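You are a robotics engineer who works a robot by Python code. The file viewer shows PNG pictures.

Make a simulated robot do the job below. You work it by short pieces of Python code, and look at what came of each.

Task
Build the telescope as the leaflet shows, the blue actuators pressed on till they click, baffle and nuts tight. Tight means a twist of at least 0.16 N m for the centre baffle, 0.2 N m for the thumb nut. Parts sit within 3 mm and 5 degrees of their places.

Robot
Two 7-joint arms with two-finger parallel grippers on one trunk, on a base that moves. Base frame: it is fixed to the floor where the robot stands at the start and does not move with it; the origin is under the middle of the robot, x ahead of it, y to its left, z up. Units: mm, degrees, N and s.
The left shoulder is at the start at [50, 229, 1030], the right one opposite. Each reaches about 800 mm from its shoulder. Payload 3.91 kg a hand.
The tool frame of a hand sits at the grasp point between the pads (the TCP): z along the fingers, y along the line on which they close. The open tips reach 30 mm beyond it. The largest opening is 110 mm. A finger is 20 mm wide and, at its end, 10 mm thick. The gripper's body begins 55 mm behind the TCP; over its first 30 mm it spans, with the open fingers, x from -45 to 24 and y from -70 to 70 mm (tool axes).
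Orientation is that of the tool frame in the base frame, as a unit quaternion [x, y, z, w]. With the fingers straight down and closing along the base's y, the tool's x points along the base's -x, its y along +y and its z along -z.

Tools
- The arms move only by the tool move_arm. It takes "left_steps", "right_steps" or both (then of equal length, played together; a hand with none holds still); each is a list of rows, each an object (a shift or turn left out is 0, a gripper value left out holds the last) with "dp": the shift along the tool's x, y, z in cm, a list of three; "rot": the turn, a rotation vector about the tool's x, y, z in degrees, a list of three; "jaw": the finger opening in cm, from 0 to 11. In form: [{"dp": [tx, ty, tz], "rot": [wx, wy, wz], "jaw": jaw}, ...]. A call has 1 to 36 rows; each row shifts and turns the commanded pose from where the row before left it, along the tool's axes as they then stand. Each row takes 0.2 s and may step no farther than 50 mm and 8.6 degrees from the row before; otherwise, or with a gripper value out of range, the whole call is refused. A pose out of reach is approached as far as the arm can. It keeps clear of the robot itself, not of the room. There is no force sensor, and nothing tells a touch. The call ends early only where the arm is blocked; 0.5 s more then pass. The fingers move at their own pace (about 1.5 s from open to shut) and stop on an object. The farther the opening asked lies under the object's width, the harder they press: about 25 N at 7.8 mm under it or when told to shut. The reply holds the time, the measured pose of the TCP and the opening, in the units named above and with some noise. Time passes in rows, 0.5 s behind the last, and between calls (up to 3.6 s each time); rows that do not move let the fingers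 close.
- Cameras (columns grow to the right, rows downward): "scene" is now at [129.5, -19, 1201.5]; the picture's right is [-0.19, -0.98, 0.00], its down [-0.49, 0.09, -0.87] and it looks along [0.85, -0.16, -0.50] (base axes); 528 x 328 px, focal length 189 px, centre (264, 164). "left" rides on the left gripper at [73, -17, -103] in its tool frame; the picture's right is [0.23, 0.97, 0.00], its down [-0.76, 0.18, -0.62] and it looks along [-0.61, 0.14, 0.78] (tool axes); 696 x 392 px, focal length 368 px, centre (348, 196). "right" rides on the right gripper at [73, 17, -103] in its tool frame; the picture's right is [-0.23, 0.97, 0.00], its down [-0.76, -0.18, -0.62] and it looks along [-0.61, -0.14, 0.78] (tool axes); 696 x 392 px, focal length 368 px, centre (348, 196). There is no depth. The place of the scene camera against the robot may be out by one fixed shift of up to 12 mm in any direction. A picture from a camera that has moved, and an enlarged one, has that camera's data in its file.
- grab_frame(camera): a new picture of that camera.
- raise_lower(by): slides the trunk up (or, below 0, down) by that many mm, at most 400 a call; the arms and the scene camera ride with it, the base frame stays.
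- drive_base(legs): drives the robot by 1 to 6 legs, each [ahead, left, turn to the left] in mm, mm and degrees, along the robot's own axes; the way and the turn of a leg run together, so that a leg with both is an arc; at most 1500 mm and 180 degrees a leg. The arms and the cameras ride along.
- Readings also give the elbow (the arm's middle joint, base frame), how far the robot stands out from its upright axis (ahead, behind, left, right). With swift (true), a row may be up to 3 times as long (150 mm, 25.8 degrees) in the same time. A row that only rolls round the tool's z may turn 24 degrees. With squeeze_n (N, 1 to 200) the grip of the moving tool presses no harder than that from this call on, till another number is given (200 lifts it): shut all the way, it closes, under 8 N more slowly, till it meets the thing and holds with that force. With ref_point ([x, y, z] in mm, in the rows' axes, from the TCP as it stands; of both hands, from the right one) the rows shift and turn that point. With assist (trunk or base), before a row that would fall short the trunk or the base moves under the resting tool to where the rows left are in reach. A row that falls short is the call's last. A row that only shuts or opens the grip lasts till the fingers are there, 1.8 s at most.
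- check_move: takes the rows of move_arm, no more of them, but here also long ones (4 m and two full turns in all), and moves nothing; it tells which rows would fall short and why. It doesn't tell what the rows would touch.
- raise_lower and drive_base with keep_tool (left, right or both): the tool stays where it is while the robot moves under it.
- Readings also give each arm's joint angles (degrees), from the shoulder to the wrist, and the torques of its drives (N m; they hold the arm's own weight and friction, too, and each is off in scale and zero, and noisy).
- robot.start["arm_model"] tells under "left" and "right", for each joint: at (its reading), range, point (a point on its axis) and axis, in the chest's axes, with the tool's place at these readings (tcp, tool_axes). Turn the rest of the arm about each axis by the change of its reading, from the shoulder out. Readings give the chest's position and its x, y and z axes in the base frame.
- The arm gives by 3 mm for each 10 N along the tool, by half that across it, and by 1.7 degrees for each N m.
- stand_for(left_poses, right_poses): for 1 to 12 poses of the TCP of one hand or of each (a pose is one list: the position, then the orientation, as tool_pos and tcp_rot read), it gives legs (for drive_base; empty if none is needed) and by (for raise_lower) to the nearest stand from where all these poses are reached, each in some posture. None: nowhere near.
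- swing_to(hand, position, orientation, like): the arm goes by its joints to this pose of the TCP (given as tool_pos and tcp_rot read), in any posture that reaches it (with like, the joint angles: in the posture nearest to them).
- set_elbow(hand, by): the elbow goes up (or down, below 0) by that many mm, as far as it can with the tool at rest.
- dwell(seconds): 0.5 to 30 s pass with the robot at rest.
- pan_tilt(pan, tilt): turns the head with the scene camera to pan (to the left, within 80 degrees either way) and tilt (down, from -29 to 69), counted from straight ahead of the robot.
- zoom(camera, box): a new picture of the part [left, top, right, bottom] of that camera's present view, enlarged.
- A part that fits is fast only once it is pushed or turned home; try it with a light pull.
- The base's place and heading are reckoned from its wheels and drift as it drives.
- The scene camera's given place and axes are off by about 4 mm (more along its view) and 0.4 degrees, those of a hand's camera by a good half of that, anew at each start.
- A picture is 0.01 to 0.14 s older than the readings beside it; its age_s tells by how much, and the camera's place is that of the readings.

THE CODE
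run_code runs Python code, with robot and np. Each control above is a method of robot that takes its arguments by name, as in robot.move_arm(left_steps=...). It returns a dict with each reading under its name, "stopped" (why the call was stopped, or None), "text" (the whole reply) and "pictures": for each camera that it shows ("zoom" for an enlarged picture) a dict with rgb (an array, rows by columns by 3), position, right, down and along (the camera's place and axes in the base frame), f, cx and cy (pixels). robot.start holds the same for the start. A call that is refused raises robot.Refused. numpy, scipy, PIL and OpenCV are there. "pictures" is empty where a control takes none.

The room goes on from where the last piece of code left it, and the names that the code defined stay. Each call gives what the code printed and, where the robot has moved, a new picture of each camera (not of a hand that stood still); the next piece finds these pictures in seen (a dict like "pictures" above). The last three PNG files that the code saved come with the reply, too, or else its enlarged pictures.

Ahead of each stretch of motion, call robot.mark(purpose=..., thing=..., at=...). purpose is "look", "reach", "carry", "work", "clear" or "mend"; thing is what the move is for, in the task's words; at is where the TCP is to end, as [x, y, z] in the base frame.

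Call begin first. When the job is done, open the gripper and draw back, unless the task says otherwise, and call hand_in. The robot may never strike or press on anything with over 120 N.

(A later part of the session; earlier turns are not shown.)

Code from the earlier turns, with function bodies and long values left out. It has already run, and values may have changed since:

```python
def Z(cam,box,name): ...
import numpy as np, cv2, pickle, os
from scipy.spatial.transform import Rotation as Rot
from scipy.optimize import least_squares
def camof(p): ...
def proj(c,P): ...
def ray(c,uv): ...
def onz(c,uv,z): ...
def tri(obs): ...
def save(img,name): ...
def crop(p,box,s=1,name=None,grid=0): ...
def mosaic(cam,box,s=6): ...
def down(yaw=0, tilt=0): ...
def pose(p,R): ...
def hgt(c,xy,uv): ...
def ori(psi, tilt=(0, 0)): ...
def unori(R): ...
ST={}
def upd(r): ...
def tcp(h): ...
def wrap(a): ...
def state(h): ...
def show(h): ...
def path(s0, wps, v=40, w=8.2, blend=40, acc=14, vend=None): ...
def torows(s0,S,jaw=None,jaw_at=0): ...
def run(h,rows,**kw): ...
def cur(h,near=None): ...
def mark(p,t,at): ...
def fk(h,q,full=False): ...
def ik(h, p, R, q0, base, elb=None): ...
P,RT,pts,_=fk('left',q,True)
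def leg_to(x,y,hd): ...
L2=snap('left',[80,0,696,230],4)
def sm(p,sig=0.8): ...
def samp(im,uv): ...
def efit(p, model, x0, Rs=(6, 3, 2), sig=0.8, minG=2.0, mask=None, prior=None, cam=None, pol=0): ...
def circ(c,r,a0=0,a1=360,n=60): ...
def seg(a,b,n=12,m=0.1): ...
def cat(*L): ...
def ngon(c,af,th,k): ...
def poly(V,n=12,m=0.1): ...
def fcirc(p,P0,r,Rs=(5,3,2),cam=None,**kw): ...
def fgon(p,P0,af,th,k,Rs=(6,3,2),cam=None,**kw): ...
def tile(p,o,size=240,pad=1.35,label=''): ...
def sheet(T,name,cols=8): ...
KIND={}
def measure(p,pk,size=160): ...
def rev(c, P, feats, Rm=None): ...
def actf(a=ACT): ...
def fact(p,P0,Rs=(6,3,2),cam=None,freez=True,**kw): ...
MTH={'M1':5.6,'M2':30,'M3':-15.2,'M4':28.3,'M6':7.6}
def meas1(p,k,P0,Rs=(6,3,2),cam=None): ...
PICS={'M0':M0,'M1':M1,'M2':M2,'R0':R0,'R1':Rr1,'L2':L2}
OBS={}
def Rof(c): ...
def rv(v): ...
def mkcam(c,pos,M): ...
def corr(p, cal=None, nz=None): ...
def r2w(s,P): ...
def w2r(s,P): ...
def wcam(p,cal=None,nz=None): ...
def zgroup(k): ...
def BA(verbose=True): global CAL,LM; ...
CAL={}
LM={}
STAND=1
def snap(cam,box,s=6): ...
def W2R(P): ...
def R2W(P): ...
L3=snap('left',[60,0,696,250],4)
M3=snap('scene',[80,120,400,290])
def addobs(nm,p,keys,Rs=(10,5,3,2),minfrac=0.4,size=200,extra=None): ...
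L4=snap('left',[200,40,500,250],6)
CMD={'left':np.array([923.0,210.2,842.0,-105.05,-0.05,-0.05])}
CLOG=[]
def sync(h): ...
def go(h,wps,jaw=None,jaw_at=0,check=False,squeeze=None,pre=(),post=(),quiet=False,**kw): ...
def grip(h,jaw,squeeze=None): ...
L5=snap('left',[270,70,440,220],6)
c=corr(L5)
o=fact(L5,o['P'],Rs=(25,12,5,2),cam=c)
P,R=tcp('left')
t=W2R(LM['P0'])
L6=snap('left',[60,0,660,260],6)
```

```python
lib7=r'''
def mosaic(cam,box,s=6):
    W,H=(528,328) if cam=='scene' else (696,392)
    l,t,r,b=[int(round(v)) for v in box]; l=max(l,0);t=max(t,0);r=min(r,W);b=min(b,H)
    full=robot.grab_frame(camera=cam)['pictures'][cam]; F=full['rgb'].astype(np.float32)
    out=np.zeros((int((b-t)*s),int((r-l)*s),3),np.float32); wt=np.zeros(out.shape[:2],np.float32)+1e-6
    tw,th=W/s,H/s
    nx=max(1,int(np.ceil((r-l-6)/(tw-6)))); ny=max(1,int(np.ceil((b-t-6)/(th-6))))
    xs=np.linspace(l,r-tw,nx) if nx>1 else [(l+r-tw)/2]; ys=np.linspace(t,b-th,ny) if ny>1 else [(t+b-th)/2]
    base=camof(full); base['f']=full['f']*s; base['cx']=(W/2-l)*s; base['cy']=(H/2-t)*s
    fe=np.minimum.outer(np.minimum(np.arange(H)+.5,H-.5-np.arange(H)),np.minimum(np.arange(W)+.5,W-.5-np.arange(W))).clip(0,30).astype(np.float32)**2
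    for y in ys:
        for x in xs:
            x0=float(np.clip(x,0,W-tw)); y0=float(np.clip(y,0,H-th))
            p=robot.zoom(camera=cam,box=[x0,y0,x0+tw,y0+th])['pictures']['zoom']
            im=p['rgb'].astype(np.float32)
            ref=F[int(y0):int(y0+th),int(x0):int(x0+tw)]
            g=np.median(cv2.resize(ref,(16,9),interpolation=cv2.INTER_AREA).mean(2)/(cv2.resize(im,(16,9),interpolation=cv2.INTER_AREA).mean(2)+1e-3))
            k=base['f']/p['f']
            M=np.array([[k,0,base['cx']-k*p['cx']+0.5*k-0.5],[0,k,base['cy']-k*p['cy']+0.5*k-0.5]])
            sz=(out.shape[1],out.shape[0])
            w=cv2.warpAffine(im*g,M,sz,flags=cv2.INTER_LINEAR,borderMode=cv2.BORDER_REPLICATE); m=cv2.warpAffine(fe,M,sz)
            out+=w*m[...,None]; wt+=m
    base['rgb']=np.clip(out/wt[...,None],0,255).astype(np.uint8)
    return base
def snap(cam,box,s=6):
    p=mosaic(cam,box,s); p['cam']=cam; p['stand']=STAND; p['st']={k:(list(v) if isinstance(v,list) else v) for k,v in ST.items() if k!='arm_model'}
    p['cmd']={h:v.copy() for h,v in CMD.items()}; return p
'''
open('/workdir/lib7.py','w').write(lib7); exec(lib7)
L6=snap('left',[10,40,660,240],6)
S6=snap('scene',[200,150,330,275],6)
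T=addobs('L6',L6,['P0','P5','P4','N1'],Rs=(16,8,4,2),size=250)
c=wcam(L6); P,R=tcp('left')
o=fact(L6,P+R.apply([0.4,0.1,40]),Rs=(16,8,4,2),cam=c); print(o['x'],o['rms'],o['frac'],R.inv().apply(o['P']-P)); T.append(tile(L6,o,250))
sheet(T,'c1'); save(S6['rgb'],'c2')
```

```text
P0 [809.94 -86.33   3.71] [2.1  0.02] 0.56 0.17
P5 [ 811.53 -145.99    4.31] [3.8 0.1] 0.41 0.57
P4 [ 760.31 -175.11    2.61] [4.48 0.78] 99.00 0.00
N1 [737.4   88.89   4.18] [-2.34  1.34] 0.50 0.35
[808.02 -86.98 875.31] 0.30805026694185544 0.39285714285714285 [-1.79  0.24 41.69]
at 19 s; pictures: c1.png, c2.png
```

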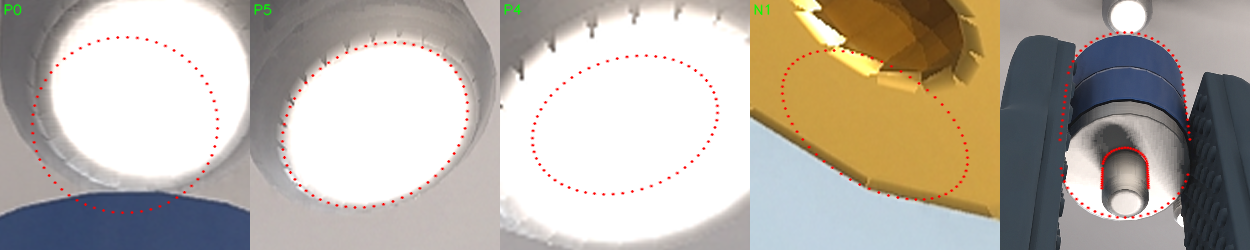

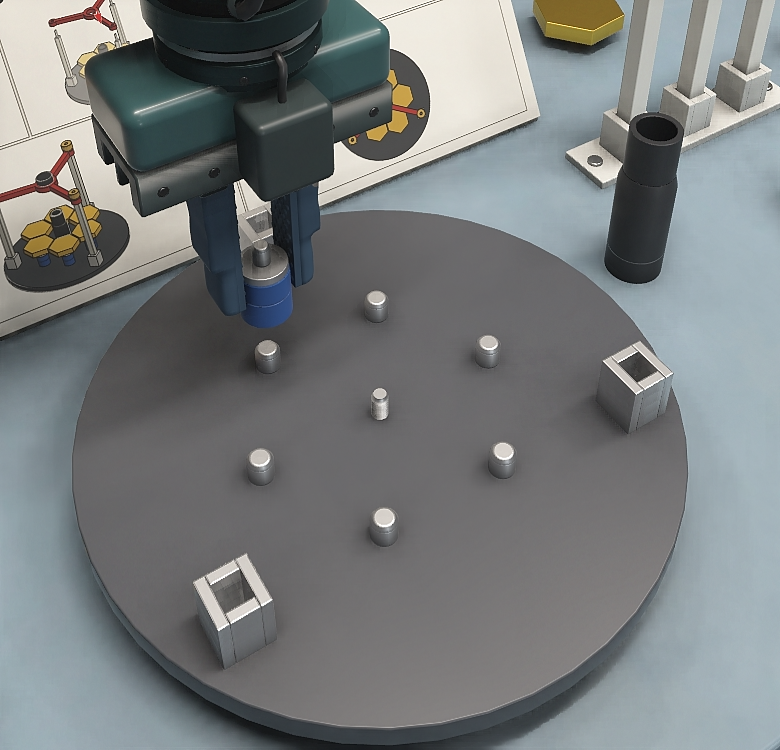

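```python
lib8=r'''
def grads(p,sig):
    k='_g%g'%sig
    if k not in p:
        im=cv2.GaussianBlur(p['rgb'].astype(np.float32),(0,0),sig); p[k]=(cv2.Sobel(im,-1,1,0,ksize=3)/8,cv2.Sobel(im,-1,0,1,ksize=3)/8)
    return p[k]
def coarse(p,model,x0,rng,cam=None,step=2,sig=1.5,cap=8,mask=None,prior=None):
    c=cam or p; P,T=model(np.array(x0,float)); uv=proj(c,P); t=proj(c,P+0.05*T)-uv; t/=np.linalg.norm(t,axis=1,keepdims=True); n=np.stack([t[:,1],-t[:,0]],1)
    gx,gy=grads(p,sig); H,W=gx.shape[:2]
    s=np.arange(-rng,rng+1,step); D=np.stack(np.meshgrid(s,s),-1).reshape(-1,2)
    q=np.floor(uv[None]+D[:,None]).astype(int); ok=(q[...,0]>=0)&(q[...,0]<W)&(q[...,1]>=0)&(q[...,1]<H)
    if mask is not None: ok&=mask(uv)[None]
    u=q[...,0].clip(0,W-1);v=q[...,1].clip(0,H-1); a=gx[v,u];b=gy[v,u]
    gn=np.linalg.norm(a*n[None,:,0:1]+b*n[None,:,1:2],axis=2); gt=np.linalg.norm(a*t[None,:,0:1]+b*t[None,:,1:2],axis=2)
    sc=(np.clip(gn-1.5*gt,0,cap)*ok).sum(1); d=D[np.argmax(sc)]
    x0=np.array(x0,float)
    def f(x):
        r=(proj(c,model(x)[0])-uv-d).ravel()
        return r if prior is None else np.r_[r,prior(x)]
    return least_squares(f,x0).x
def cfit(p,model,x0,rng=30,Rs=(5,3,2),cam=None,nfix=2,**kw):
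    x0=np.array(x0,float)
    if rng:
        x0[:nfix]=coarse(p,lambda y:model(np.r_[y,x0[nfix:]]),x0[:nfix],rng,cam,mask=kw.get('mask'))
    return efit(p,model,x0,Rs,cam=cam,**kw)
def meas1(p,k,P0,Rs=(5,3,2),cam=None,rng=0,**kw):
    kd=KIND[k]; c=cam or p; z=P0[2]
    if kd[0]=='c': o=cfit(p,lambda x:circ((x[0],x[1],z),x[2]),[P0[0],P0[1],kd[1]],rng,Rs,cam,**kw)
    elif kd[0]=='a': o=cfit(p,lambda x:rev(c,(x[0],x[1],z-15),actf()),P0[:2],rng,Rs,cam,**kw)
    elif kd[0]=='g': o=cfit(p,lambda x:poly(ngon((x[0],x[1],z),x[2],x[3],kd[3])),[P0[0],P0[1],kd[1],MTH.get(k,0)],rng,Rs,cam,**kw)
    o['P']=np.r_[o['x'][:2],z]; o['c']=proj(c,o['P']); return o
def addobs(nm,p,keys,mm=6,minfrac=0.55,size=200,Rs=(5,3,2)):
    PICS[nm]=p; OBS[nm]={}; c=wcam(p); T=[]
    for k in keys:
        uv=proj(c,LM[k]); H,W=p['rgb'].shape[:2]
        if not(0<uv[0]<W and 0<uv[1]<H): print(k,'out'); continue
        rng=int(mm*c['f']/((LM[k]-c['position'])@c['along']))
        o=meas1(p,k,LM[k],Rs=Rs,cam=c,rng=rng); print(k,o['x'],(o['P']-LM[k])[:2],'%.2f %.2f'%(o['rms'],o['frac']))
        if o['frac']>minfrac: OBS[nm][k]=o
        T.append(tile(p,o,size,label=k))
    return T
'''
open('/workdir/lib8.py','w').write(lib8); exec(lib8)
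KIND['P0']=KIND['P5']=KIND['P4']=('c',4.1,848)
T=addobs('L6',L6,['P0','P5','P4','N1'],size=250)
c=wcam(L6); P,R=tcp('left')
oh=cfit(L6,lambda x:rev(c,x,actf()),P+R.apply([0.4,0.1,40]),40,(8,5,3,2),c); print(oh['x'],oh['rms'],oh['frac'],R.inv().apply(oh['x']-P)); T.append(tile(L6,oh,250))
T+=addobs('S6',S6,['P0','P1','P2','P3','P4','P5','S1','S2','B'],mm=2,size=250,Rs=(3,2))
cs=wcam(S6); os_=cfit(S6,lambda x:rev(cs,(x[0],x[1],876),actf()),oh['x'][:2],10,(3,2),cs); print(os_['x'],os_['frac']); T.append(tile(S6,os_,250))
sheet(T,'c1',5)
```

```text
P0 [811.8  -86.92   3.97] [ 3.96 -0.56] 0.50 0.92
P5 [ 811.57 -146.01    4.31] [3.85 0.08] 0.46 0.65
P4 [ 760.22 -175.53    4.4 ] [4.39 0.36] 0.54 0.60
N1 [744.39  86.53   3.35] [ 4.65 -1.02] 0.46 0.77
[807.54 -87.12 875.49] 0.5085929269731336 0.6517857142857143 [-2.27  0.38 41.51]
P0 [808.   -86.83   4.58] [ 0.16 -0.47] 0.26 0.98
P1 [755.96 -56.75   4.35] [-0.07 -0.35] 0.21 1.00
P2 [704.07 -86.54   4.25] [-0.11 -0.31] 0.15 1.00
P3 [ 703.97 -146.3     4.29] [-0.15 -0.28] 0.15 1.00
P4 [ 755.74 -176.28    4.38] [-0.09 -0.39] 0.15 1.00
P5 [ 807.76 -146.51    4.54] [ 0.04 -0.42] 0.20 1.00
S1 [699.33 -18.04  21.7    0.02] [-0.09 -0.28] 0.16 1.00
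S2 [ 699.06 -214.88   21.76   -0.13] [-0.03 -0.41] 0.26 1.00
B [ 789.59 -303.46   10.31] [ 0.1  -0.67] 0.24 1.00
[806.95 -87.75] 0.7767857142857143
at 19 s; pictures: c1.png
```

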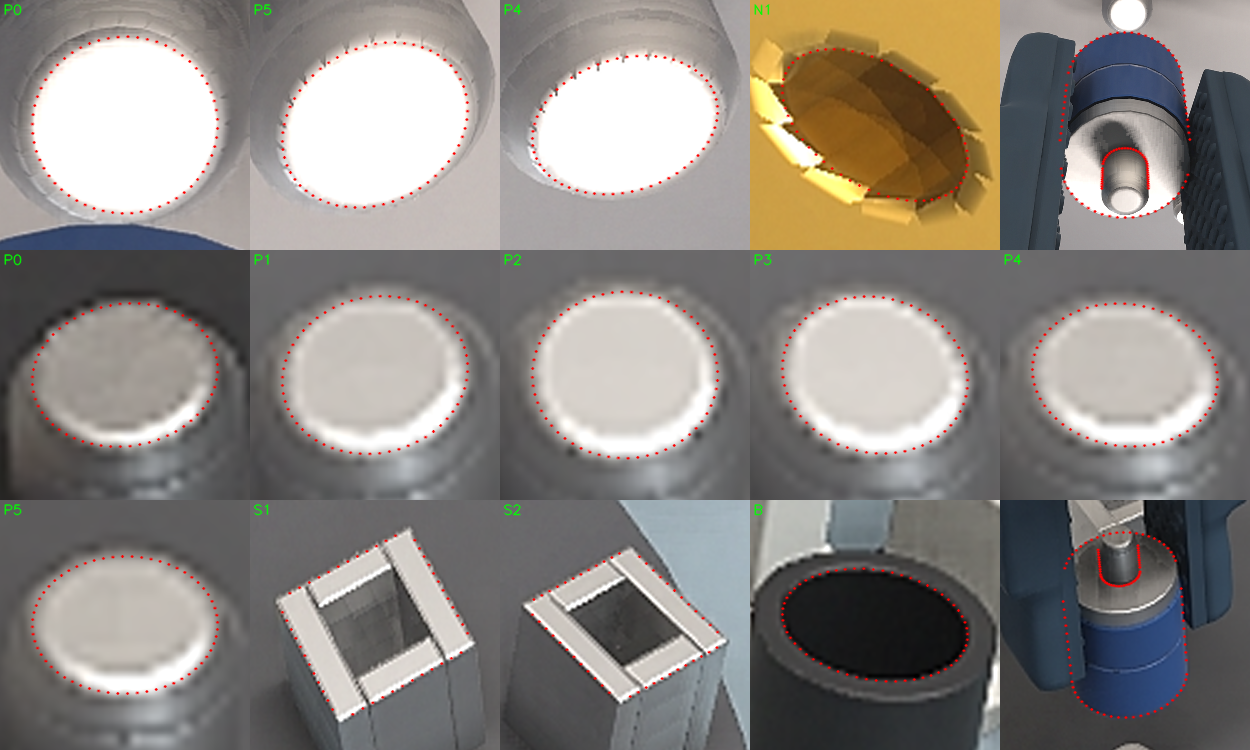

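```python
def zgroup(k): return k if (k in('C','B','D') or k[0]=='X') else k[0]
def addpt(nm,k,P,c=None):
    c=c or wcam(PICS[nm]); OBS[nm][k]={'P':np.array(P,float),'c':proj(c,P)}
addpt('L6','X1',oh['x']+[0,0,15],c); addpt('S6','X1',np.r_[os_['x'],876+15],cs)
PICS['L4']=L4; OBS['L4']={}
cc=wcam(L4); o4=cfit(L4,lambda x:rev(cc,x,actf()),[921.9,210,800.7],20,(5,3,2),cc); addpt('L4','A1b',o4['x']+[0,0,15],cc)
addobs('M3',M3,[k for k in OBS['M2'] if k!='A1'],mm=1.5,Rs=(3,2)); LM['A1b']=np.array([921.3,211,818.5]); KIND['A1b']=KIND['A1']
OBS['M3']['A1b']=meas1(M3,'A1b',LM['A1b'],cam=wcam(M3))
BA()
for k in ['X1','P0','P1','P2','P3','P4','P5','C']: print(k,LM[k])
for p in [L2,L3,L4,L5,L6]:
    P=np.array(p['st']['left_tool_pos']);R=Rot.from_quat(p['st']['left_tcp_rot']); print(R.inv().apply(p['position']-P),(R.inv()*Rot.from_matrix(Rof(p))).as_rotvec(degrees=True))
```

```text
P0 [807.87 -86.77   4.48] [ 0.02 -0.41] 0.29 1.00
P1 [755.95 -56.77   4.33] [-0.07 -0.36] 0.27 1.00
P2 [704.06 -86.6    4.25] [-0.11 -0.38] 0.18 1.00
P3 [ 703.98 -146.35    4.28] [-0.15 -0.33] 0.18 1.00
P4 [ 755.83 -176.37    4.4 ] [ 0.   -0.48] 0.13 1.00
P5 [ 807.75 -146.62    4.51] [ 0.03 -0.53] 0.17 1.00
C [ 756.26 -116.72    2.92] [-0.04 -0.52] 0.10 1.00
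S1 [699.33 -18.07  21.76   0.12] [-0.09 -0.31] 0.18 1.00
S2 [ 699.04 -214.95   21.78   -0.03] [-0.05 -0.48] 0.26 1.00
A2 [987.86 140.07] [ 0.54 -0.23] 0.38 0.91
A6 [1110.96  137.34] [ 0.81 -0.27] 0.34 0.88
A4 [ 886.68 -561.37] [ 0.19 -1.12] 0.27 0.83
A5 [ 699.5  -568.09] [-0.16 -0.99] 0.30 0.93
M1 [836.2  171.18  57.54   5.6 ] [-0.29 -0.39] 0.18 0.99
M2 [1015.15  236.35   57.39   30.02] [ 0.4  -0.19] 0.35 0.90
M3 [ 624.71 -327.21   57.47  -15.26] [-0.13 -0.63] 0.15 0.83
M4 [ 782.11 -610.05   57.9    28.16] [-0.32 -0.52] 0.16 1.00
M6 [ 990.3  -428.86   56.4     7.62] [ 0.4  -1.33] 0.18 0.83
N1 [739.7   87.32   3.77] [-0.04 -0.23] 0.30 0.98
N2 [ 696.23 -415.8     3.36] [-0.07 -0.59] 0.11 1.00
N3 [1148.45  283.38    3.25] [0.86 0.03] 0.27 1.00
B [ 789.62 -303.59   10.35] [ 0.12 -0.81] 0.20 1.00
D [ 768.62 -439.33   17.17] [ 0.03 -0.94] 0.27 0.82
scene [-0.67 -1.85  6.55 -0.11 -0.07  0.04] +- [0.99 2.1  1.67 0.05 0.09 0.07]
shift [-3.75  1.51  1.34] +- [1.36 1.47 2.74]
left [-2.28  0.95  0.63  0.12  0.03 -0.02] +- [0.43 0.92 1.14 0.12 0.1  0.09]
right [-0.56 -0.79 -0.51  0.15  0.25 -0.12] +- [1.32 1.27 1.42 0.12 0.1  0.1 ]
stand0 [ 4.55  1.86  0.05  0.   -0.    0.01] +- [1.27 1.17 0.26 0.03 0.03 0.06]
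stand1 [-0. -0. -0. -0.  0. -0.] +- [0. 0. 0. 0. 0. 0.]
ZA [816.33] +- [1.54]
ZB [898.51] +- [1.51]
ZC [848.73] +- [1.56]
ZD [834.28] +- [1.56]
ZH [813.13] +- [1.53]
ZM [823.96] +- [1.52]
ZN [816.59] +- [1.55]
ZP [846.54] +- [1.5]
ZS [862.35] +- [1.49]
ZX1 [891.27] +- [1.47]
M0 rms 0.70 [ 0.01 -0.07  0.14  0.01 -0.02 -0.01] [('B', 4.9)]
M1 rms 0.25 [ 0.03  0.09 -0.07 -0.   -0.01 -0.  ] []
M2 rms 0.33 [-0.28 -0.02  0.06  0.    0.    0.  ] []
R0 rms 0.25 [-0.04 -0.13 -0.06 -0.04  0.03 -0.03] []
R1 rms 0.25 [ 0.    0.11  0.05  0.05 -0.02  0.05] []
L2 rms 0.33 [ 0.   -0.33  0.1  -0.05  0.03 -0.04] []
L3 rms 0.47 [ 0.31 -0.13 -0.35 -0.04 -0.08 -0.  ] []
L6 rms 0.45 [-0.02 -0.03 -0.01 -0.04  0.01  0.03] []
S6 rms 0.22 [ 0.03  0.01 -0.03  0.    0.01  0.01] []
L4 rms 0.61 [-0.26  0.46  0.27  0.06  0.02  0.01] []
M3 rms 0.31 [ 0.2   0.04 -0.08  0.01  0.02  0.  ] []
X1 [806.16 -86.3  891.27]
P0 [809.15 -86.34 846.54]
P1 [757.17 -56.19 846.54]
P2 [705.16 -86.1  846.54]
P3 [ 705.08 -146.08  846.54]
P4 [ 757.06 -176.1   846.54]
P5 [ 808.98 -146.19  846.54]
C [ 757.45 -116.21  848.73]
[  73.7   -16.29 -103.11] [-32.38 -25.82  73.7 ]
[  73.78  -17.78 -104.48] [-32.5  -25.7   73.66]
[  74.32  -17.72 -103.58] [-32.49 -25.68  73.67]
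[  74.25  -17.59 -103.58] [-32.47 -25.69  73.64]
[  72.46  -17.42 -103.28] [-32.52 -25.85  73.76]
at 19 s; pictures: none, as the robot has not moved
```

```python
lib9=r'''
def loc(p,keys,mm=3,minfrac=0.55,size=160,sp=1.0,sr=0.1,T=None,verbose=False,Rs=None):
    c=wcam(p); ob=[]; H,W=p['rgb'].shape[:2]
    for k in keys:
        uv=proj(c,LM[k])
        if not(0<uv[0]<W and 0<uv[1]<H): continue
        pp=c['f']/((LM[k]-c['position'])@c['along'])
        o=meas1(p,k,LM[k],Rs=Rs or ((3,2) if p['cam']=='scene' else (5,3,2)),cam=c,rng=int(mm*pp))
        good=o['frac']>minfrac and (KIND[k][0]=='a' or abs(o['x'][2]/KIND[k][1]-1)<(0.15 if KIND[k][1]<6 else 0.04))
        if verbose: print('  ',k,(o['P']-LM[k])[:2],o['x'][2:],'%.2f'%o['frac'],good)
        if good: ob.append((k,o,pp))
        if T is not None: T.append(tile(p,o,size,label=k+('' if good else ' BAD')))
    if not ob: print('no landmarks in',p['cam']); p['wc']=c; p['ob']={}; return c
    P=np.array([LM[k] for k,o,pp in ob]); uv=np.array([o['c'] for k,o,pp in ob]); sg=np.array([np.hypot(0.4,0.12*pp) for k,o,pp in ob])
    f=lambda nz:np.r_[((proj(wcam(p,nz=nz),P)-uv)/sg[:,None]).ravel(),nz[:3]/sp,nz[3:]/sr]
    s=least_squares(f,np.zeros(6)); s=least_squares(f,s.x,loss='soft_l1',f_scale=2.); r=np.linalg.norm(f(s.x)[:-6].reshape(-1,2),axis=1)
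    print(p['cam'],'nz',s.x,{k:round(float(e),1) for (k,_,_),e in zip(ob,r)})
    p['wc']=wcam(p,nz=s.x); p['ob']={k:o for (k,o,pp),e in zip(ob,r) if e<5}; return p['wc']
def keep(nm,p): PICS[nm]=p; OBS[nm]=dict(p['ob'])
def incam(c,P): return (np.asarray(P)-c['position'])@Rof(c)
def outcam(c,v): return Rof(c)@np.asarray(v)+c['position']
def box_around(cam,P,hw,hh=None):
    p=robot.grab_frame(camera=cam)['pictures'][cam]; uv=proj(camof(p),W2R(P)); hh=hh or hw
    return [uv[0]-hw,uv[1]-hh,uv[0]+hw,uv[1]+hh]
def step(h,d,dpsi=0):
    s=CMD[h].copy(); s[:3]+=d; s[3]+=dpsi; return s
'''
open('/workdir/lib9.py','w').write(lib9); exec(lib9)
cw=wcam(L6,nz=CAL['nL6']); HELD=incam(cw,LM['X1']); print(HELD)
pf=lambda x:rev(cw,(LM['P5'][0],LM['P5'][1],x[0]),[('near',x[1],0),('sil',x[1],0,8)])
o=efit(L6,pf,[834.5,5.2],(12,6,3),cam=cw); print('plate z, pin r',o['x'],o['frac']); T=[tile(L6,o,300,pad=2)]
mark('carry','first actuator',[810.8,-86.4,875])
go('left',[step('left',[3,0,-10]),step('left',[3,0,-27.5])],v=14,acc=7,blend=8)
def look_act(h,pk,sk,T):
    Lh=snap(h,[130,30,600,250]); c=loc(Lh,pk,T=T)
    oh=cfit(Lh,lambda x:rev(c,x,actf()),outcam(c,HELD)-[0,0,15],0,(6,3,2),c); T.append(tile(Lh,oh,160))
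    Ph=oh['x']+[0,0,15]; print('held by hand cam (size)',Ph,'%.2f'%oh['frac'],'fixed',outcam(c,HELD))
    S=snap('scene',box_around('scene',LM['C'],60,55)); cs=loc(S,sk,mm=1.5)
    o=cfit(S,lambda x:rev(cs,(x[0],x[1],Ph[2]-15),actf()),Ph[:2],5,(3,2),cs); T.append(tile(S,o,160))
    Ps=np.r_[o['x'],Ph[2]]; Pt,e=tri([(c,proj(c,Ph)),(cs,proj(cs,Ps))]); print('scene',Ps,'%.2f'%o['frac'],'tri',Pt,e)
    return Lh,S,Pt
L7,S7,Pt=look_act('left',['P5','P4','P1','P2','P3','C'],['P1','P2','P3','P4','P5','S1','S2','C'],T); print('to pin',LM['P0']-Pt+[0,0,15])
sheet([cv2.resize(t,(200,200)) for t in T],'c1')
```

```text
[  1.29 -20.2  148.88]
plate z, pin r [835.34   6.16] 0.5
left t 20.1 p [812.7 -88.2 889.4] psi 0.11 tilt [0.11 0.23] w 22.9 q [92.0, 49.9, -96.2, 107.3, -89.9, 85.4, 109.3] elb [892.3, 202.8, 1104.7] tq [13.17, 0.52, 7.62, -0.98, 0.01, -0.02, -0.08] stop None
  rows 3 read-cmd [ 1.86 -1.85 -0.1   0.11  0.11  0.23]
left nz [ 0.88  0.56  0.5   0.01 -0.01 -0.02] {'P5': 0.4, 'C': 0.5}
held by hand cam (size) [808.31 -87.3  861.62] 0.57 fixed [808.9  -87.2  862.69]
scene nz [ 0.08  0.01 -0.03  0.01  0.01  0.  ] {'P1': 0.2, 'P2': 0.1, 'P3': 0.2, 'P4': 0.4, 'P5': 0.5, 'S1': 0.0, 'S2': 0.2, 'C': 0.3}
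scene [810.97 -87.7  861.62] 0.79 tri [809.39 -87.03 863.5 ] [0.0007898869750619275, 0.0007898869750641829]
to pin [-0.24  0.69 -1.96]
at 20 s; pictures: scene, left, c1.png
```

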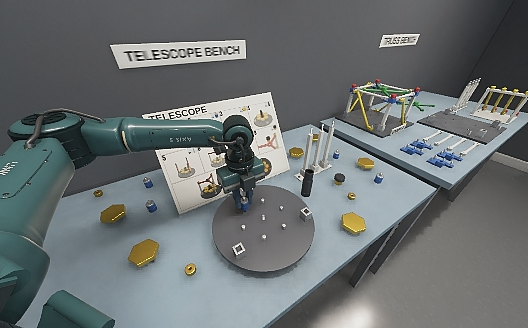

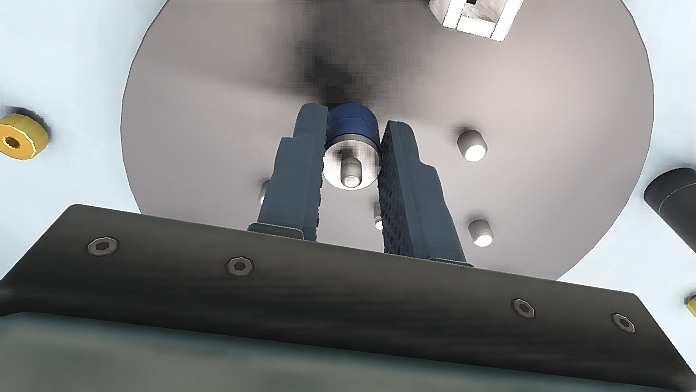

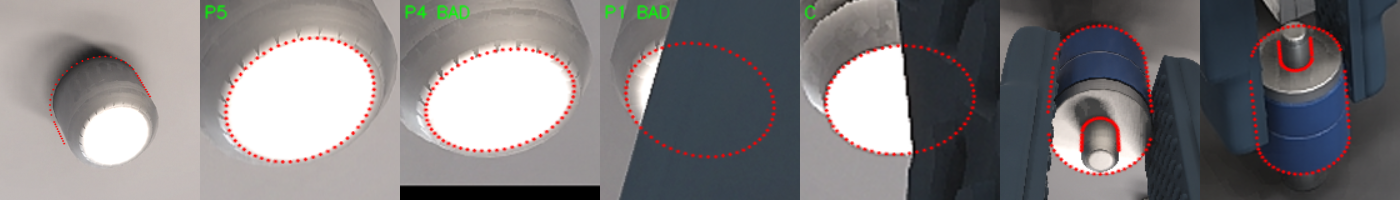

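```python
for n in ('lib4','lib7','lib8'):
    s=open('/workdir/%s.py'%n).read()
    s=s.replace("p['rgb'].astype(np.float32),(0,0)","p.get('rgbf',p['rgb']).astype(np.float32),(0,0)").replace("    base['rgb']=np.clip(out/wt[...,None],0,255).astype(np.uint8)","    base['rgbf']=(out/wt[...,None]).astype(np.float16); base['rgb']=np.clip(out/wt[...,None],0,255).astype(np.uint8)")
    open('/workdir/%s.py'%n,'w').write(s); exec(s)
def force(h,tq0):
    q=np.array(ST[h+'_joint angles']); P,RT,pts,axs=fk(h,q,True); Rb=Rot.from_euler('z',ST['robot x, y, heading'][2],degrees=True)
    J=np.cross(axs,(P-pts)/1000); d=np.array(ST[h+'_joint torques'])-tq0
    return Rb.apply(np.linalg.lstsq(J,d,rcond=None)[0])
tq0=np.array(ST['left_joint torques'])
mark('work','first actuator',[810.6,-85.7,873])
go('left',[step('left',[-0.2,0.7,-1]),step('left',[-0.2,0.7,-15])],v=5,acc=2.5,blend=1)
print('F',force('left',tq0))
T=[];L8,S8,Pt=look_act('left',['P5','P4'],['P1','P2','P3','P4','P5','S1','S2','C'],T); print('to pin',LM['P0']-Pt+[0,0,15])
uv=proj(S8['wc'],LM['P0']); crop(S8,[uv[0]-80,uv[1]-100,uv[0]+80,uv[1]+60],4,'c1')
```

```text
left t 21.4 p [812.6 -86.9 876.5] psi -0.00 tilt [-0.23  0.11] w 22.9 q [90.6, 50.3, -96.7, 107.6, -91.5, 83.8, 109.3] elb [893.2, 201.0, 1101.1] tq [11.6, 1.65, 6.04, -1.76, -0.42, 0.22, -0.11] stop None
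  rows 5 read-cmd [ 1.96 -1.25  2.    0.   -0.23  0.11]
F [ 2.76  0.84 -4.52]
left nz [ 0.99  1.   -1.2   0.04 -0.03  0.  ] {'P5': 0.2}
held by hand cam (size) [808.28 -86.54 849.03] 0.46 fixed [808.96 -86.55 850.13]
scene nz [ 0.07  0.01 -0.08  0.    0.01  0.  ] {'P1': 0.1, 'P2': 0.1, 'P3': 0.2, 'P4': 0.4, 'P5': 0.5, 'S1': 0.0, 'S2': 0.2, 'C': 0.2}
scene [811.57 -86.72 849.03] 0.78 tri [809.67 -86.06 851.37] [0.14335540249943773, 0.14335540249951262]
to pin [-0.52 -0.29 10.17]
at 21 s; pictures: scene, left, c1.png
```

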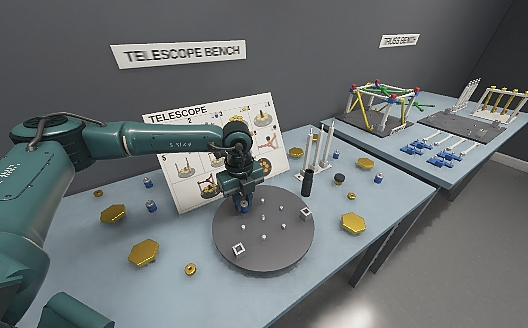

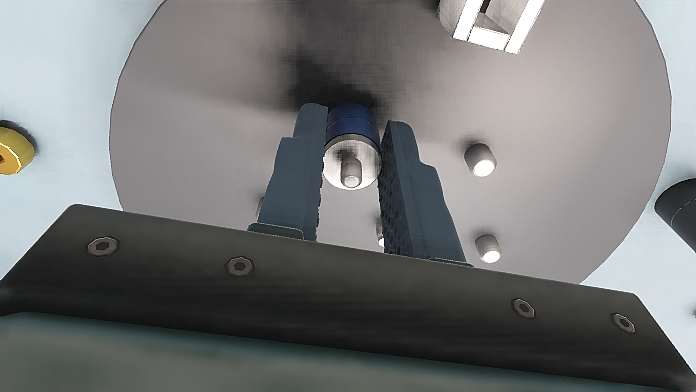

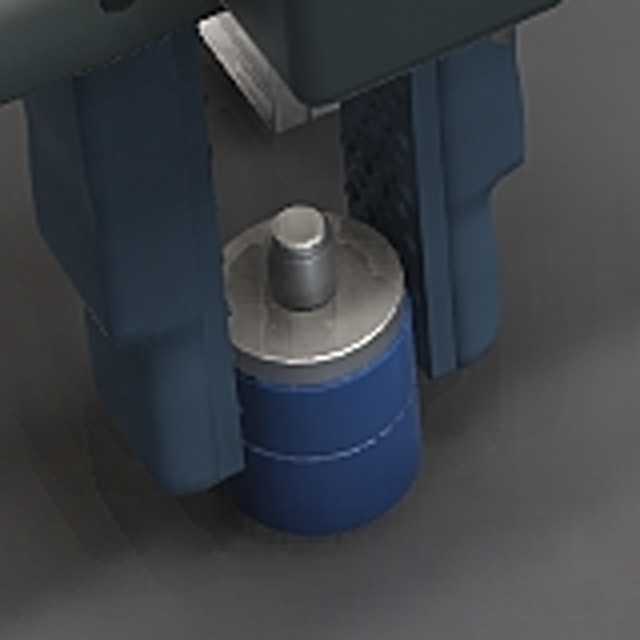

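```python
cs=S8['wc'];T=[]
for k in ['P1','P2','P3','P4']:
    o=efit(S8,lambda x:rev(cs,(LM[k][0],LM[k][1],x[0]),[('near',x[1],0),('sil',x[1],0,7)]),[834.5,5.5],(3,2),cam=cs); print(k,o['x'],o['frac']);T.append(tile(S8,o,200,pad=2))
go('left',[step('left',[0,0,-7])],v=3,acc=3)
print('F',force('left',tq0))
L9,S9,Pt=look_act('left',['P5','P4'],['P1','P2','P3','P4','P5','S1','S2','C'],[]); print('to pin',LM['P0']-Pt+[0,0,15])
uv=proj(S9['wc'],LM['P0']); q=crop(S9,[uv[0]-80,uv[1]-100,uv[0]+80,uv[1]+60],2.5)
save(np.hstack([np.vstack([np.hstack(T[:2]),np.hstack(T[2:])]),cv2.resize(q['rgb'],(400,400))]),'c1')
```

```text
P1 [834.5    5.55] 0.7954545454545454
P2 [834.03   5.29] 0.7045454545454546
P3 [835.86   6.33] 0.7727272727272727
P4 [833.6    4.89] 0.5681818181818182
left t 22.3 p [810.7 -87.3 874.4] psi 0.11 tilt [-0.34 -0.  ] w 23.2 q [91.0, 50.0, -97.9, 107.5, -91.7, 82.8, 109.5] elb [890.6, 201.7, 1101.8] tq [7.44, 0.6, 2.5, -1.05, -0.28, -0.19, -0.05] stop None
  rows 3 read-cmd [ 0.06 -1.65  6.9   0.11 -0.34 -0.  ]
F [  0.49  -0.25 -15.58]
left nz [ 0.26  0.68 -0.55  0.02 -0.01 -0.  ] {'P5': 0.1}
held by hand cam (size) [807.72 -87.09 847.86] 0.55 fixed [808.41 -87.07 848.7 ]
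scene nz [ 0.03 -0.03  0.05  0.    0.01  0.  ] {'P1': 0.1, 'P2': 0.1, 'P3': 0.2, 'P4': 0.4, 'P5': 0.5, 'S1': 0.0, 'S2': 0.2, 'C': 0.2}
scene [811.43 -87.17 847.86] 0.79 tri [809.3  -86.48 850.5 ] [0.2127749203654563, 0.21277492036548593]
to pin [-0.15  0.13 11.04]
at 22 s; pictures: scene, c1.png
```

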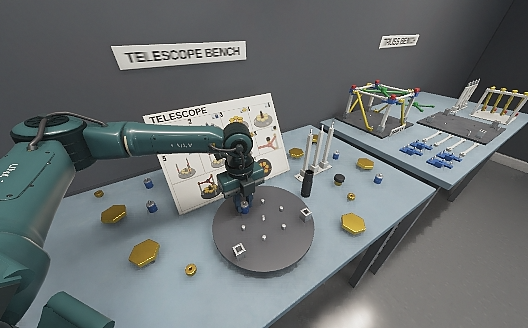

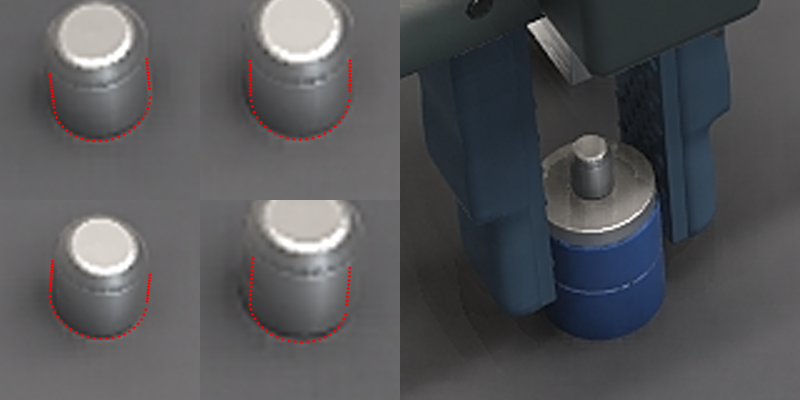

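```python
def actz(S,k):
    cs=S['wc']; o=efit(S,lambda x:rev(cs,x,actf()),np.r_[LM[k][:2],835.5],(3,2,2),cam=cs,prior=lambda x:(x[:2]-LM[k][:2])@(ray(cs,proj(cs,LM[k]))[:2])[:,None]*100)
    return o
print(actz(S8,'P0')['x'],actz(S9,'P0')['x'])
go('left',[step('left',[0,0,-4])],v=2,acc=2)
print('F',force('left',tq0))
L10,S10,Pt=look_act('left',['P5','P4'],['P1','P2','P3','P4','P5','S1','S2','C'],[]); print('to pin',LM['P0']-Pt+[0,0,15], actz(S10,'P0')['x'])
```

```text
[809.4  -85.74 836.73] [809.21 -86.19 835.65]
left t 23.2 p [812.3 -86.3 873.4] psi 0.11 tilt [-0.23  0.11] w 23.3 q [90.7, 50.0, -98.0, 107.2, -91.8, 82.6, 109.3] elb [893.4, 201.5, 1099.6] tq [7.01, 0.3, 2.08, -1.79, -0.64, -0.34, -0.12] stop None
  rows 3 read-cmd [ 1.66 -0.65  9.9   0.11 -0.23  0.11]
F [  1.77  -2.65 -18.4 ]
left nz [ 0.59  0.02 -0.34  0.01 -0.02  0.01] {'P5': 0.1}
held by hand cam (size) [808.95 -86.51 845.97] 0.37 fixed [808.96 -86.75 846.55]
scene nz [ 0.03 -0.05 -0.03  0.01  0.01  0.01] {'P1': 0.2, 'P2': 0.1, 'P3': 0.3, 'P4': 0.4, 'P5': 0.5, 'S1': 0.0, 'S2': 0.2, 'C': 0.2}
scene [812.93 -87.79 845.97] 0.79 tri [810.53 -86.42 848.91] [0.34512112325221683, 0.3451211232521786]
to pin [-1.38  0.07 12.63] [809.23 -86.16 835.63]
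at 23 s; pictures: scene, 383_zoom.png, 384_zoom.png, 385_zoom.png
```

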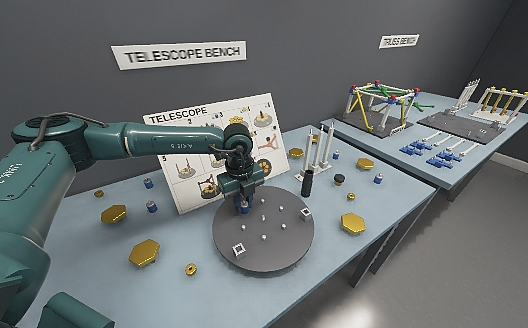

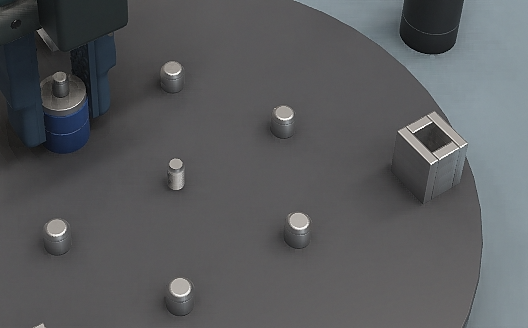

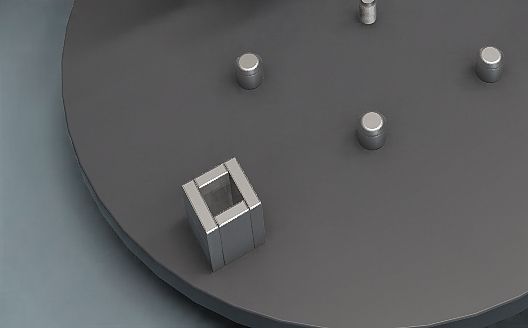

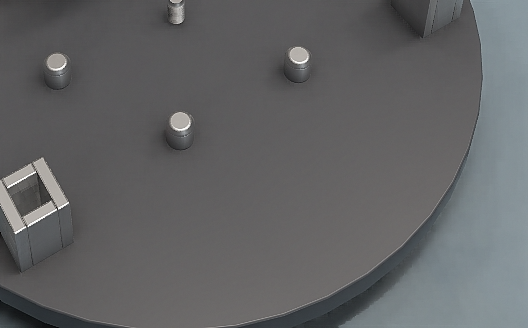

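```python
mark('work','first actuator',[810.6,-85.7,875.5])
go('left',[step('left',[0,0,11.8])],v=5,acc=3)
print('F',force('left',tq0))
L11,S11,Pt=look_act('left',['P5','P4'],['P1','P2','P3','P4','P5','S1','S2','C'],[]); print(actz(S11,'P0')['x'])
uv=proj(S11['wc'],LM['P0']); q=crop(S11,[uv[0]-80,uv[1]-100,uv[0]+80,uv[1]+60],3,'c1')
```

```text
left t 24.1 p [812.3 -86.3 873.3] psi 0.11 tilt [-0.23  0.11] w 23.3 q [90.8, 50.2, -97.9, 107.6, -91.8, 82.7, 109.6] elb [890.5, 201.2, 1101.1] tq [15.57, 2.51, 8.88, -0.68, -0.06, 0.69, -0.05] stop None
  rows 4 read-cmd [ 1.66 -0.65 -2.    0.11 -0.23  0.11]
F [1.5  5.59 8.2 ]
left nz [ 0.67  0.14 -0.46  0.01 -0.02  0.01] {'P5': 0.1}
held by hand cam (size) [808.91 -86.44 846.02] 0.29 fixed [809.12 -86.6  846.45]
scene nz [-0.01 -0.03 -0.01  0.01  0.02  0.  ] {'P1': 0.2, 'P2': 0.1, 'P3': 0.3, 'P4': 0.3, 'P5': 0.4, 'S1': 0.0, 'S2': 0.2, 'C': 0.3}
scene [812.89 -87.81 846.02] 0.76 tri [810.49 -86.39 848.96] [0.3912051023098357, 0.39120510230980754]
[809.22 -86.18 835.64]
at 24 s; pictures: scene, c1.png
```

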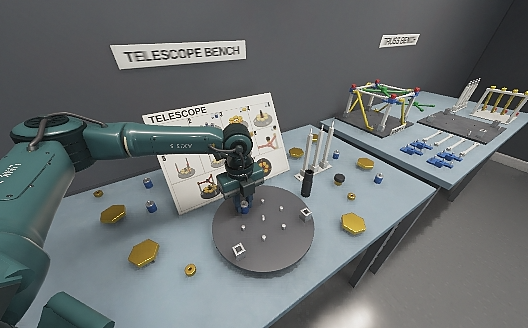

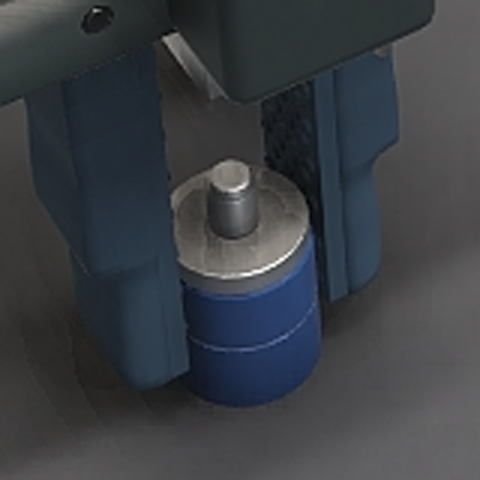

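```python
def wc(nm): return wcam(PICS[nm],nz=CAL['n'+nm])
LBL=tri([(wc('M0'),(1028,457)),(wc('M1'),(750,463)),(wc('M2'),(597,567))]); LBR=tri([(wc('M0'),(1557,412)),(wc('M1'),(1377,569)),(wc('M2'),(1260,299))])
Sx=snap('scene',[120,80,340,140]); cx_=wcam(Sx); save(Sx['rgb'],'c1')
print(LBL,LBR)
for uv,y in [((832,66),LBL[0][1]),((1505,116),LBR[0][1])]:
    c=wc('M1'); d=ray(c,uv); print(c['position']+d*(y-c['position'][1])/d[1])
print(tri([(wc('M0'),(991,62)),(wc('M1'),(832,66))]))
for a,b,c_ in [((1645,190),(1634,346),(1390,49)),((1712,186),(1751,360),(1456,28)),((1778,182),(1875,375),(1519,11))]:
    print('post top',tri([(wc('M0'),a),(wc('M1'),b),(wc('M2'),c_)]))
```

```text
(array([923.17,  76.27, 805.5 ]), [1.0636120071306296, 1.1220740773827427, 0.5631127073742646]) (array([ 918.44, -338.36,  808.46]), [0.13970890642555187, 0.5249163511953314, 0.6646242009407527])
[1074.77   76.27 1062.54]
[1065.81 -338.36 1065.  ]
(array([1067.76,   75.82, 1064.17]), [0.24281443989256773, 0.24281443989231577])
post top (array([ 866.42, -364.67,  998.52]), [0.09904504841181416, 0.1782067781192476, 0.16841301240697143])
post top (array([ 867.32, -414.51,  998.32]), [0.27705592128114787, 0.3165631138492416, 0.05743021453465044])
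post top (array([ 865.51, -462.97,  998.62]), [0.8075936928218975, 0.43895451415710457, 0.9162121437063785])
at 24 s; pictures: c1.png
```

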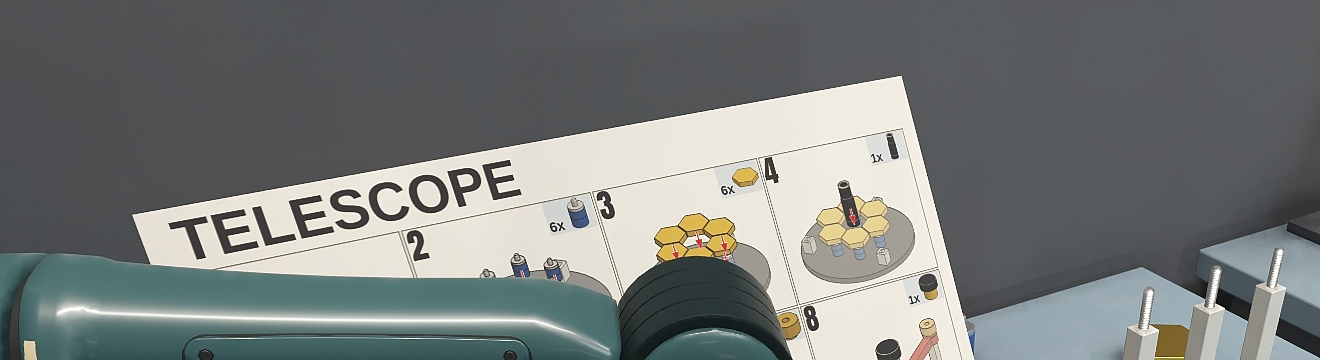

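```python
lib10=r'''
from scipy.spatial import cKDTree
def boxpts(a,b,d=6):
    g=[np.linspace(a[i],b[i],max(2,int(abs(b[i]-a[i])/d)+1)) for i in range(3)]
    G=np.stack(np.meshgrid(*g,indexing='ij'),-1); m=np.zeros(G.shape[:3],bool); m[[0,-1]]=m[:,[0,-1]]=m[:,:,[0,-1]]=True
    return G[m]
def cylpts(c,r,z0,z1,d=5):
    zs=np.linspace(z0,z1,max(2,int((z1-z0)/d)+1))
    return np.vstack([circ((c[0],c[1],z),r,n=max(8,int(6.3*r/d)))[0] for z in zs]+[circ((c[0],c[1],z1),r*k,n=12)[0] for k in (0.01,0.35,0.7)])
OBST={}
def setobst(n,P): OBST[n]=cKDTree(P)
def handpts(w):
    L=[boxpts((-45,-20,-110),(0,20,-55),10),boxpts((-26,-70,-100),(24,70,-55),10),boxpts((52,-38,-135),(100,38,-85),10),cylpts((0,0),45,-150,-100,12)]
    for s in(-1,1): L+= [boxpts((-10,s*w/2,10),(10,s*(w/2+10),30),5),boxpts((-10,s*w/2,-55),(10,s*(w/2+17),10),6)]
    return np.vstack(L)
def basenow(): return (ST['chest position'][0],ST['chest position'][1],ST['robot x, y, heading'][2],ST['chest position'][2])
def clear(h,wps,w=46,s0=None,q=None,base=None,skip=(),**kw):
    S=path(CMD[h] if s0 is None else np.r_[s0,np.zeros(6-len(s0))],wps,**kw); q=np.array(ST[h+'_joint angles'] if q is None else q); base=base or basenow(); HP=handpts(w); out={}; emax=0; j7=[];ez=[]
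    Rb=Rot.from_euler('z',base[2],degrees=True); c=np.array([base[0],base[1],base[3]])
    for s in S:
        R=ori(s[3],s[4:]); q,e,el=ik(h,s[:3],R,q,base); emax=max(emax,e); j7.append(q[6]); ez.append(el[2])
        pts=Rb.apply(fk(h,q,True)[2])+c
        arm=np.vstack([np.linspace(pts[1],pts[3],12),np.linspace(pts[3],pts[5],14)]); H=R.apply(HP)+s[:3]
        for n,t in OBST.items():
            if n in skip: continue
            a=t.query(R2W(H),distance_upper_bound=120)[0].min(); b=t.query(R2W(arm),distance_upper_bound=200)[0].min()-55
            o=out.setdefault(n,[999,999]); o[0]=min(o[0],a); o[1]=min(o[1],b)
    print('clear(hand,arm):',{n:(int(v[0]),int(v[1])) for n,v in out.items() if min(v)<45},'ikerr %.1f'%emax,'j7 %.0f..%.0f'%(min(j7),max(j7)),'elbz %.0f'%min(ez),'q',q.round(0),'rows',len(S))
    return q
'''
open('/workdir/lib10.py','w').write(lib10); exec(lib10)
u=np.linspace(0,1,60)[:,None,None]; ys=np.linspace(-342,77,85)
setobst('leaf',(np.array([920,0,802])*(1-u)+np.array([1069,0,1066])*u+np.stack([0*ys,ys,0*ys],1)[None]).reshape(-1,3))
for i,y in enumerate([-364.7,-414.3,-463.5]): setobst('post%d'%i,cylpts((866.5,y),9,802,999))
setobst('B',cylpts(LM['B'],16,801,899)); setobst('D',cylpts(LM['D'],18,801,835))
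for k in LM:
    if k[0]=='M': setobst(k,cylpts(LM[k],33,812,824))
    if k in('A2','A3','A4','A5','A6'): setobst(k,cylpts(LM[k],12,801,841))
    if k[0]=='N': setobst(k,cylpts(LM[k],12,801,817))
CEN=np.mean([LM['P%d'%i] for i in range(6)],0); LM['S0']=np.r_[3*CEN[:2]-LM['S1'][:2]-LM['S2'][:2],LM['S1'][2]]
for k in('S0','S1','S2'): setobst(k,cylpts(LM[k],15,835,863))
setobst('aP0',cylpts(LM['P0'],12,835,875))
CMD['left'][:3]+=[1.4,-0.9,0]; CMD['left'][3:]+=[0.1,0,0.1]
a=LM['A2']; print(a,CEN,LM['S0'])
s=CMD['left']
wps=[(s[0],s[1],935,0),(850,60,950,50),(880,175,935,90),(a[0],a[1]+12,905,90),(a[0],a[1],880,90)]
clear('left',wps,44,blend=[25,60,60,25])
clear('left',[(a[0],a[1],840,90)],44,s0=wps[-1],q=_ if False else [100,70,-100,100,-90,70,140])
```

```text
[989.33 141.11 816.33] [ 757.1  -116.17  846.54] [ 870.79 -116.31  862.35]
clear(hand,arm): {'leaf': (19, 40), 'A2': (13, 999), 'S0': (33, 999), 'aP0': (9, 999)} ikerr 0.0 j7 109..163 elbz 1093 q [  95.   89. -101.  101.  -91.   85.  154.] rows 17
clear(hand,arm): {'leaf': (19, 27), 'A2': (10, 133)} ikerr 0.0 j7 154..154 elbz 1097 q [  94.   88. -106.  100.  -92.   77.  154.] rows 3
at 24 s; pictures: none, as the robot has not moved
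```

```python
wps=[(s[0],s[1],935,0),(850,60,950,45),(880,170,935,80),(a[0],a[1]+10,905,80),(a[0],a[1],882,80)]
mark('clear','first actuator',[s[0],s[1],935]); grip('left',42)
mark('reach','second actuator',[a[0],a[1],840])
go('left',wps,blend=[25,60,60,25])
MOUNT={'left':np.array([73.4,-17.2,-103.4]),'right':np.array([73.3,17.1,-103.2])}
def camtcp(p):
    # TCP in the landmark frame, from the located hand camera
    h=p['cam']; c=p.get('wc') or wcam(p); R=Rot.from_quat(p['st'][h+'_tcp_rot']); d=CAL[h]
    Mt=MT[h]@rv(d[3:6]); mt=MOUNT[h]+MT[h]@d[:3]; Rt=Rof(c)@Mt.T
    return c['position']-Rt@mt,Rot.from_matrix(Rt)
MT={'left':Rot.from_rotvec([-32.47,-25.76,73.69],degrees=True).as_matrix()}
MT['right']=np.diag([1,-1,1])@MT['left']@np.diag([-1,1,1]); print(MT['right'].T)
La=snap('left',[150,0,560,250]); c=wcam(La); La['wc']=c
o=meas1(La,'A2',LM['A2'],cam=c,rng=70); P,R=camtcp(La); print(o['P'],o['frac'],'tcp',P,'part-tcp',o['P']-P)
sheet([tile(La,o,400,pad=2)],'c1')
```

```text
left t 24.9 p [811.4 -85.7 876.2] psi 0.11 tilt [-0.23  0.11] w 42.3 q [91.0, 50.3, -97.7, 107.7, -91.6, 83.0, 109.4] elb [894.4, 203.0, 1103.0] tq [13.68, -0.29, 7.44, -0.95, 0.01, 0.05, -0.12] stop None
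left t 28.6 p [990.5 141.1 883.4] psi 80.34 tilt [ 0.15 -0.18] w 42.3 q [93.6, 89.0, -98.4, 101.5, -91.0, 85.3, 144.5] elb [841.3, 400.6, 1097.9] tq [6.92, 0.07, 7.7, -1.04, -0.08, -0.04, -0.14] stop None
  rows 16 read-cmd [ 1.17 -0.01  1.4   0.34  0.15 -0.18]
[[-0.23  0.97 -0.  ]
 [-0.76 -0.18 -0.62]
 [-0.61 -0.14  0.78]]
[989.59 140.36 816.33] 0.7321428571428571 tcp [988.64 138.77 883.46] part-tcp [  0.96   1.58 -67.13]
at 29 s; pictures: scene, left, c1.png
```

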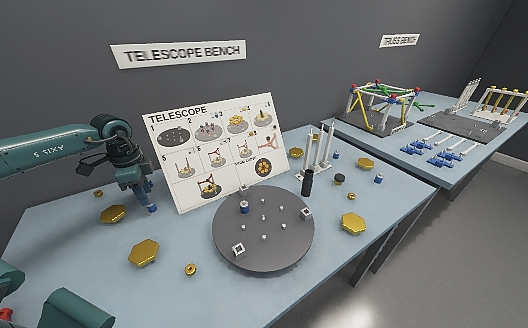

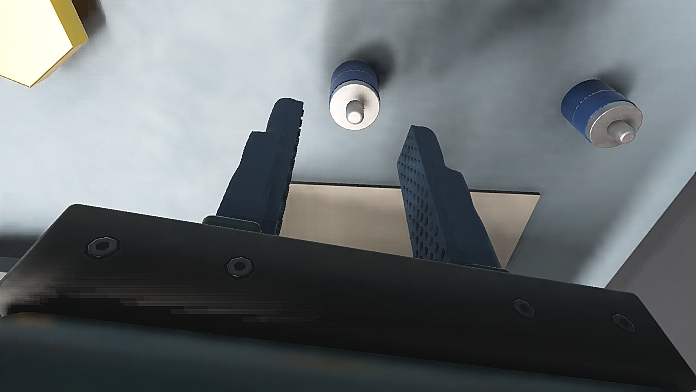

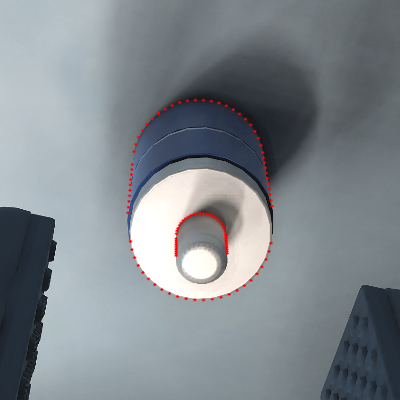

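```python
La=snap('left',[290,30,680,180]); T=addobs('La',La,['A2','A6']); BA(False)
La['wc']=wc('La'); P,R=camtcp(La); d=LM['A2']-P; print('A2',LM['A2'],'A6',LM['A6'],'tcp',P,d)
ZTAB=LM['A2'][2]-15
go('left',[step('left',[d[0],d[1],-10]),step('left',[d[0],d[1],ZTAB+39.5-P[2]])],v=20,acc=9,blend=8,post=[{'jaw':0}])
def held_act(h):
    Lh=snap(h,[270,70,440,220]); c=Lh['wc']=wcam(Lh); P,R=camtcp(Lh)
    o=cfit(Lh,lambda x:rev(c,(x[0],x[1],ZTAB),actf()),P[:2],40,(5,3,2),c); Pc=np.r_[o['x'],ZTAB+15]
    print('held in tool',R.inv().apply(Pc-[0,0,15]-P),'%.2f'%o['frac']); sheet([tile(Lh,o,300,pad=2)],'c1'); return incam(c,Pc)
HELD=held_act('left'); print(HELD)
```

```text
A2 [989.6  140.36] [ 0.27 -0.76] 0.50 0.73
A6 [1113.54  137.55] [ 1.01 -0.81] 0.46 0.75
scene [-0.64 -1.83  6.53 -0.08 -0.05  0.06] +- [0.98 2.1  1.67 0.05 0.08 0.06]
shift [-3.56  1.94  1.17] +- [1.29 1.3  2.74]
left [-2.29  0.81  0.43  0.09 -0.01 -0.02] +- [0.34 0.9  1.09 0.11 0.08 0.08]
right [ 0.   -0.92 -0.45  0.15  0.25 -0.11] +- [1.15 1.24 1.39 0.12 0.1  0.09]
stand0 [5.25 1.74 0.04 0.   0.   0.  ] +- [1.02 1.05 0.26 0.03 0.03 0.06]
stand1 [-0. -0. -0. -0.  0. -0.] +- [0. 0. 0. 0. 0. 0.]
L4 rms 0.68 [-0.25  0.51  0.3   0.06  0.02  0.01] []
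M3 rms 0.31 [ 0.21  0.05 -0.09  0.01  0.01  0.  ] []
La rms 0.16 [-0.04  0.06 -0.14  0.01  0.02  0.  ] []
A2 [989.35 140.86 816.84] A6 [1112.73  138.08  816.84] tcp [988.57 138.86 883.3 ] [  0.78   2.   -66.46]
left t 30.5 p [989.5 143.2 839.9] psi 80.02 tilt [-0.09 -0.07] w 22.8 q [88.8, 88.0, -101.0, 100.2, -92.4, 77.9, 144.4] elb [847.2, 399.6, 1097.3] tq [7.47, 0.91, 7.58, -0.72, 0.0, 0.02, -0.09] stop None
  rows 5 read-cmd [-0.61  0.09 -0.14  0.02 -0.09 -0.07]
held in tool [ 0.82 -0.87 39.  ] 0.52
[  1.71 -21.67 145.62]
at 31 s; pictures: scene, left, c1.png
```

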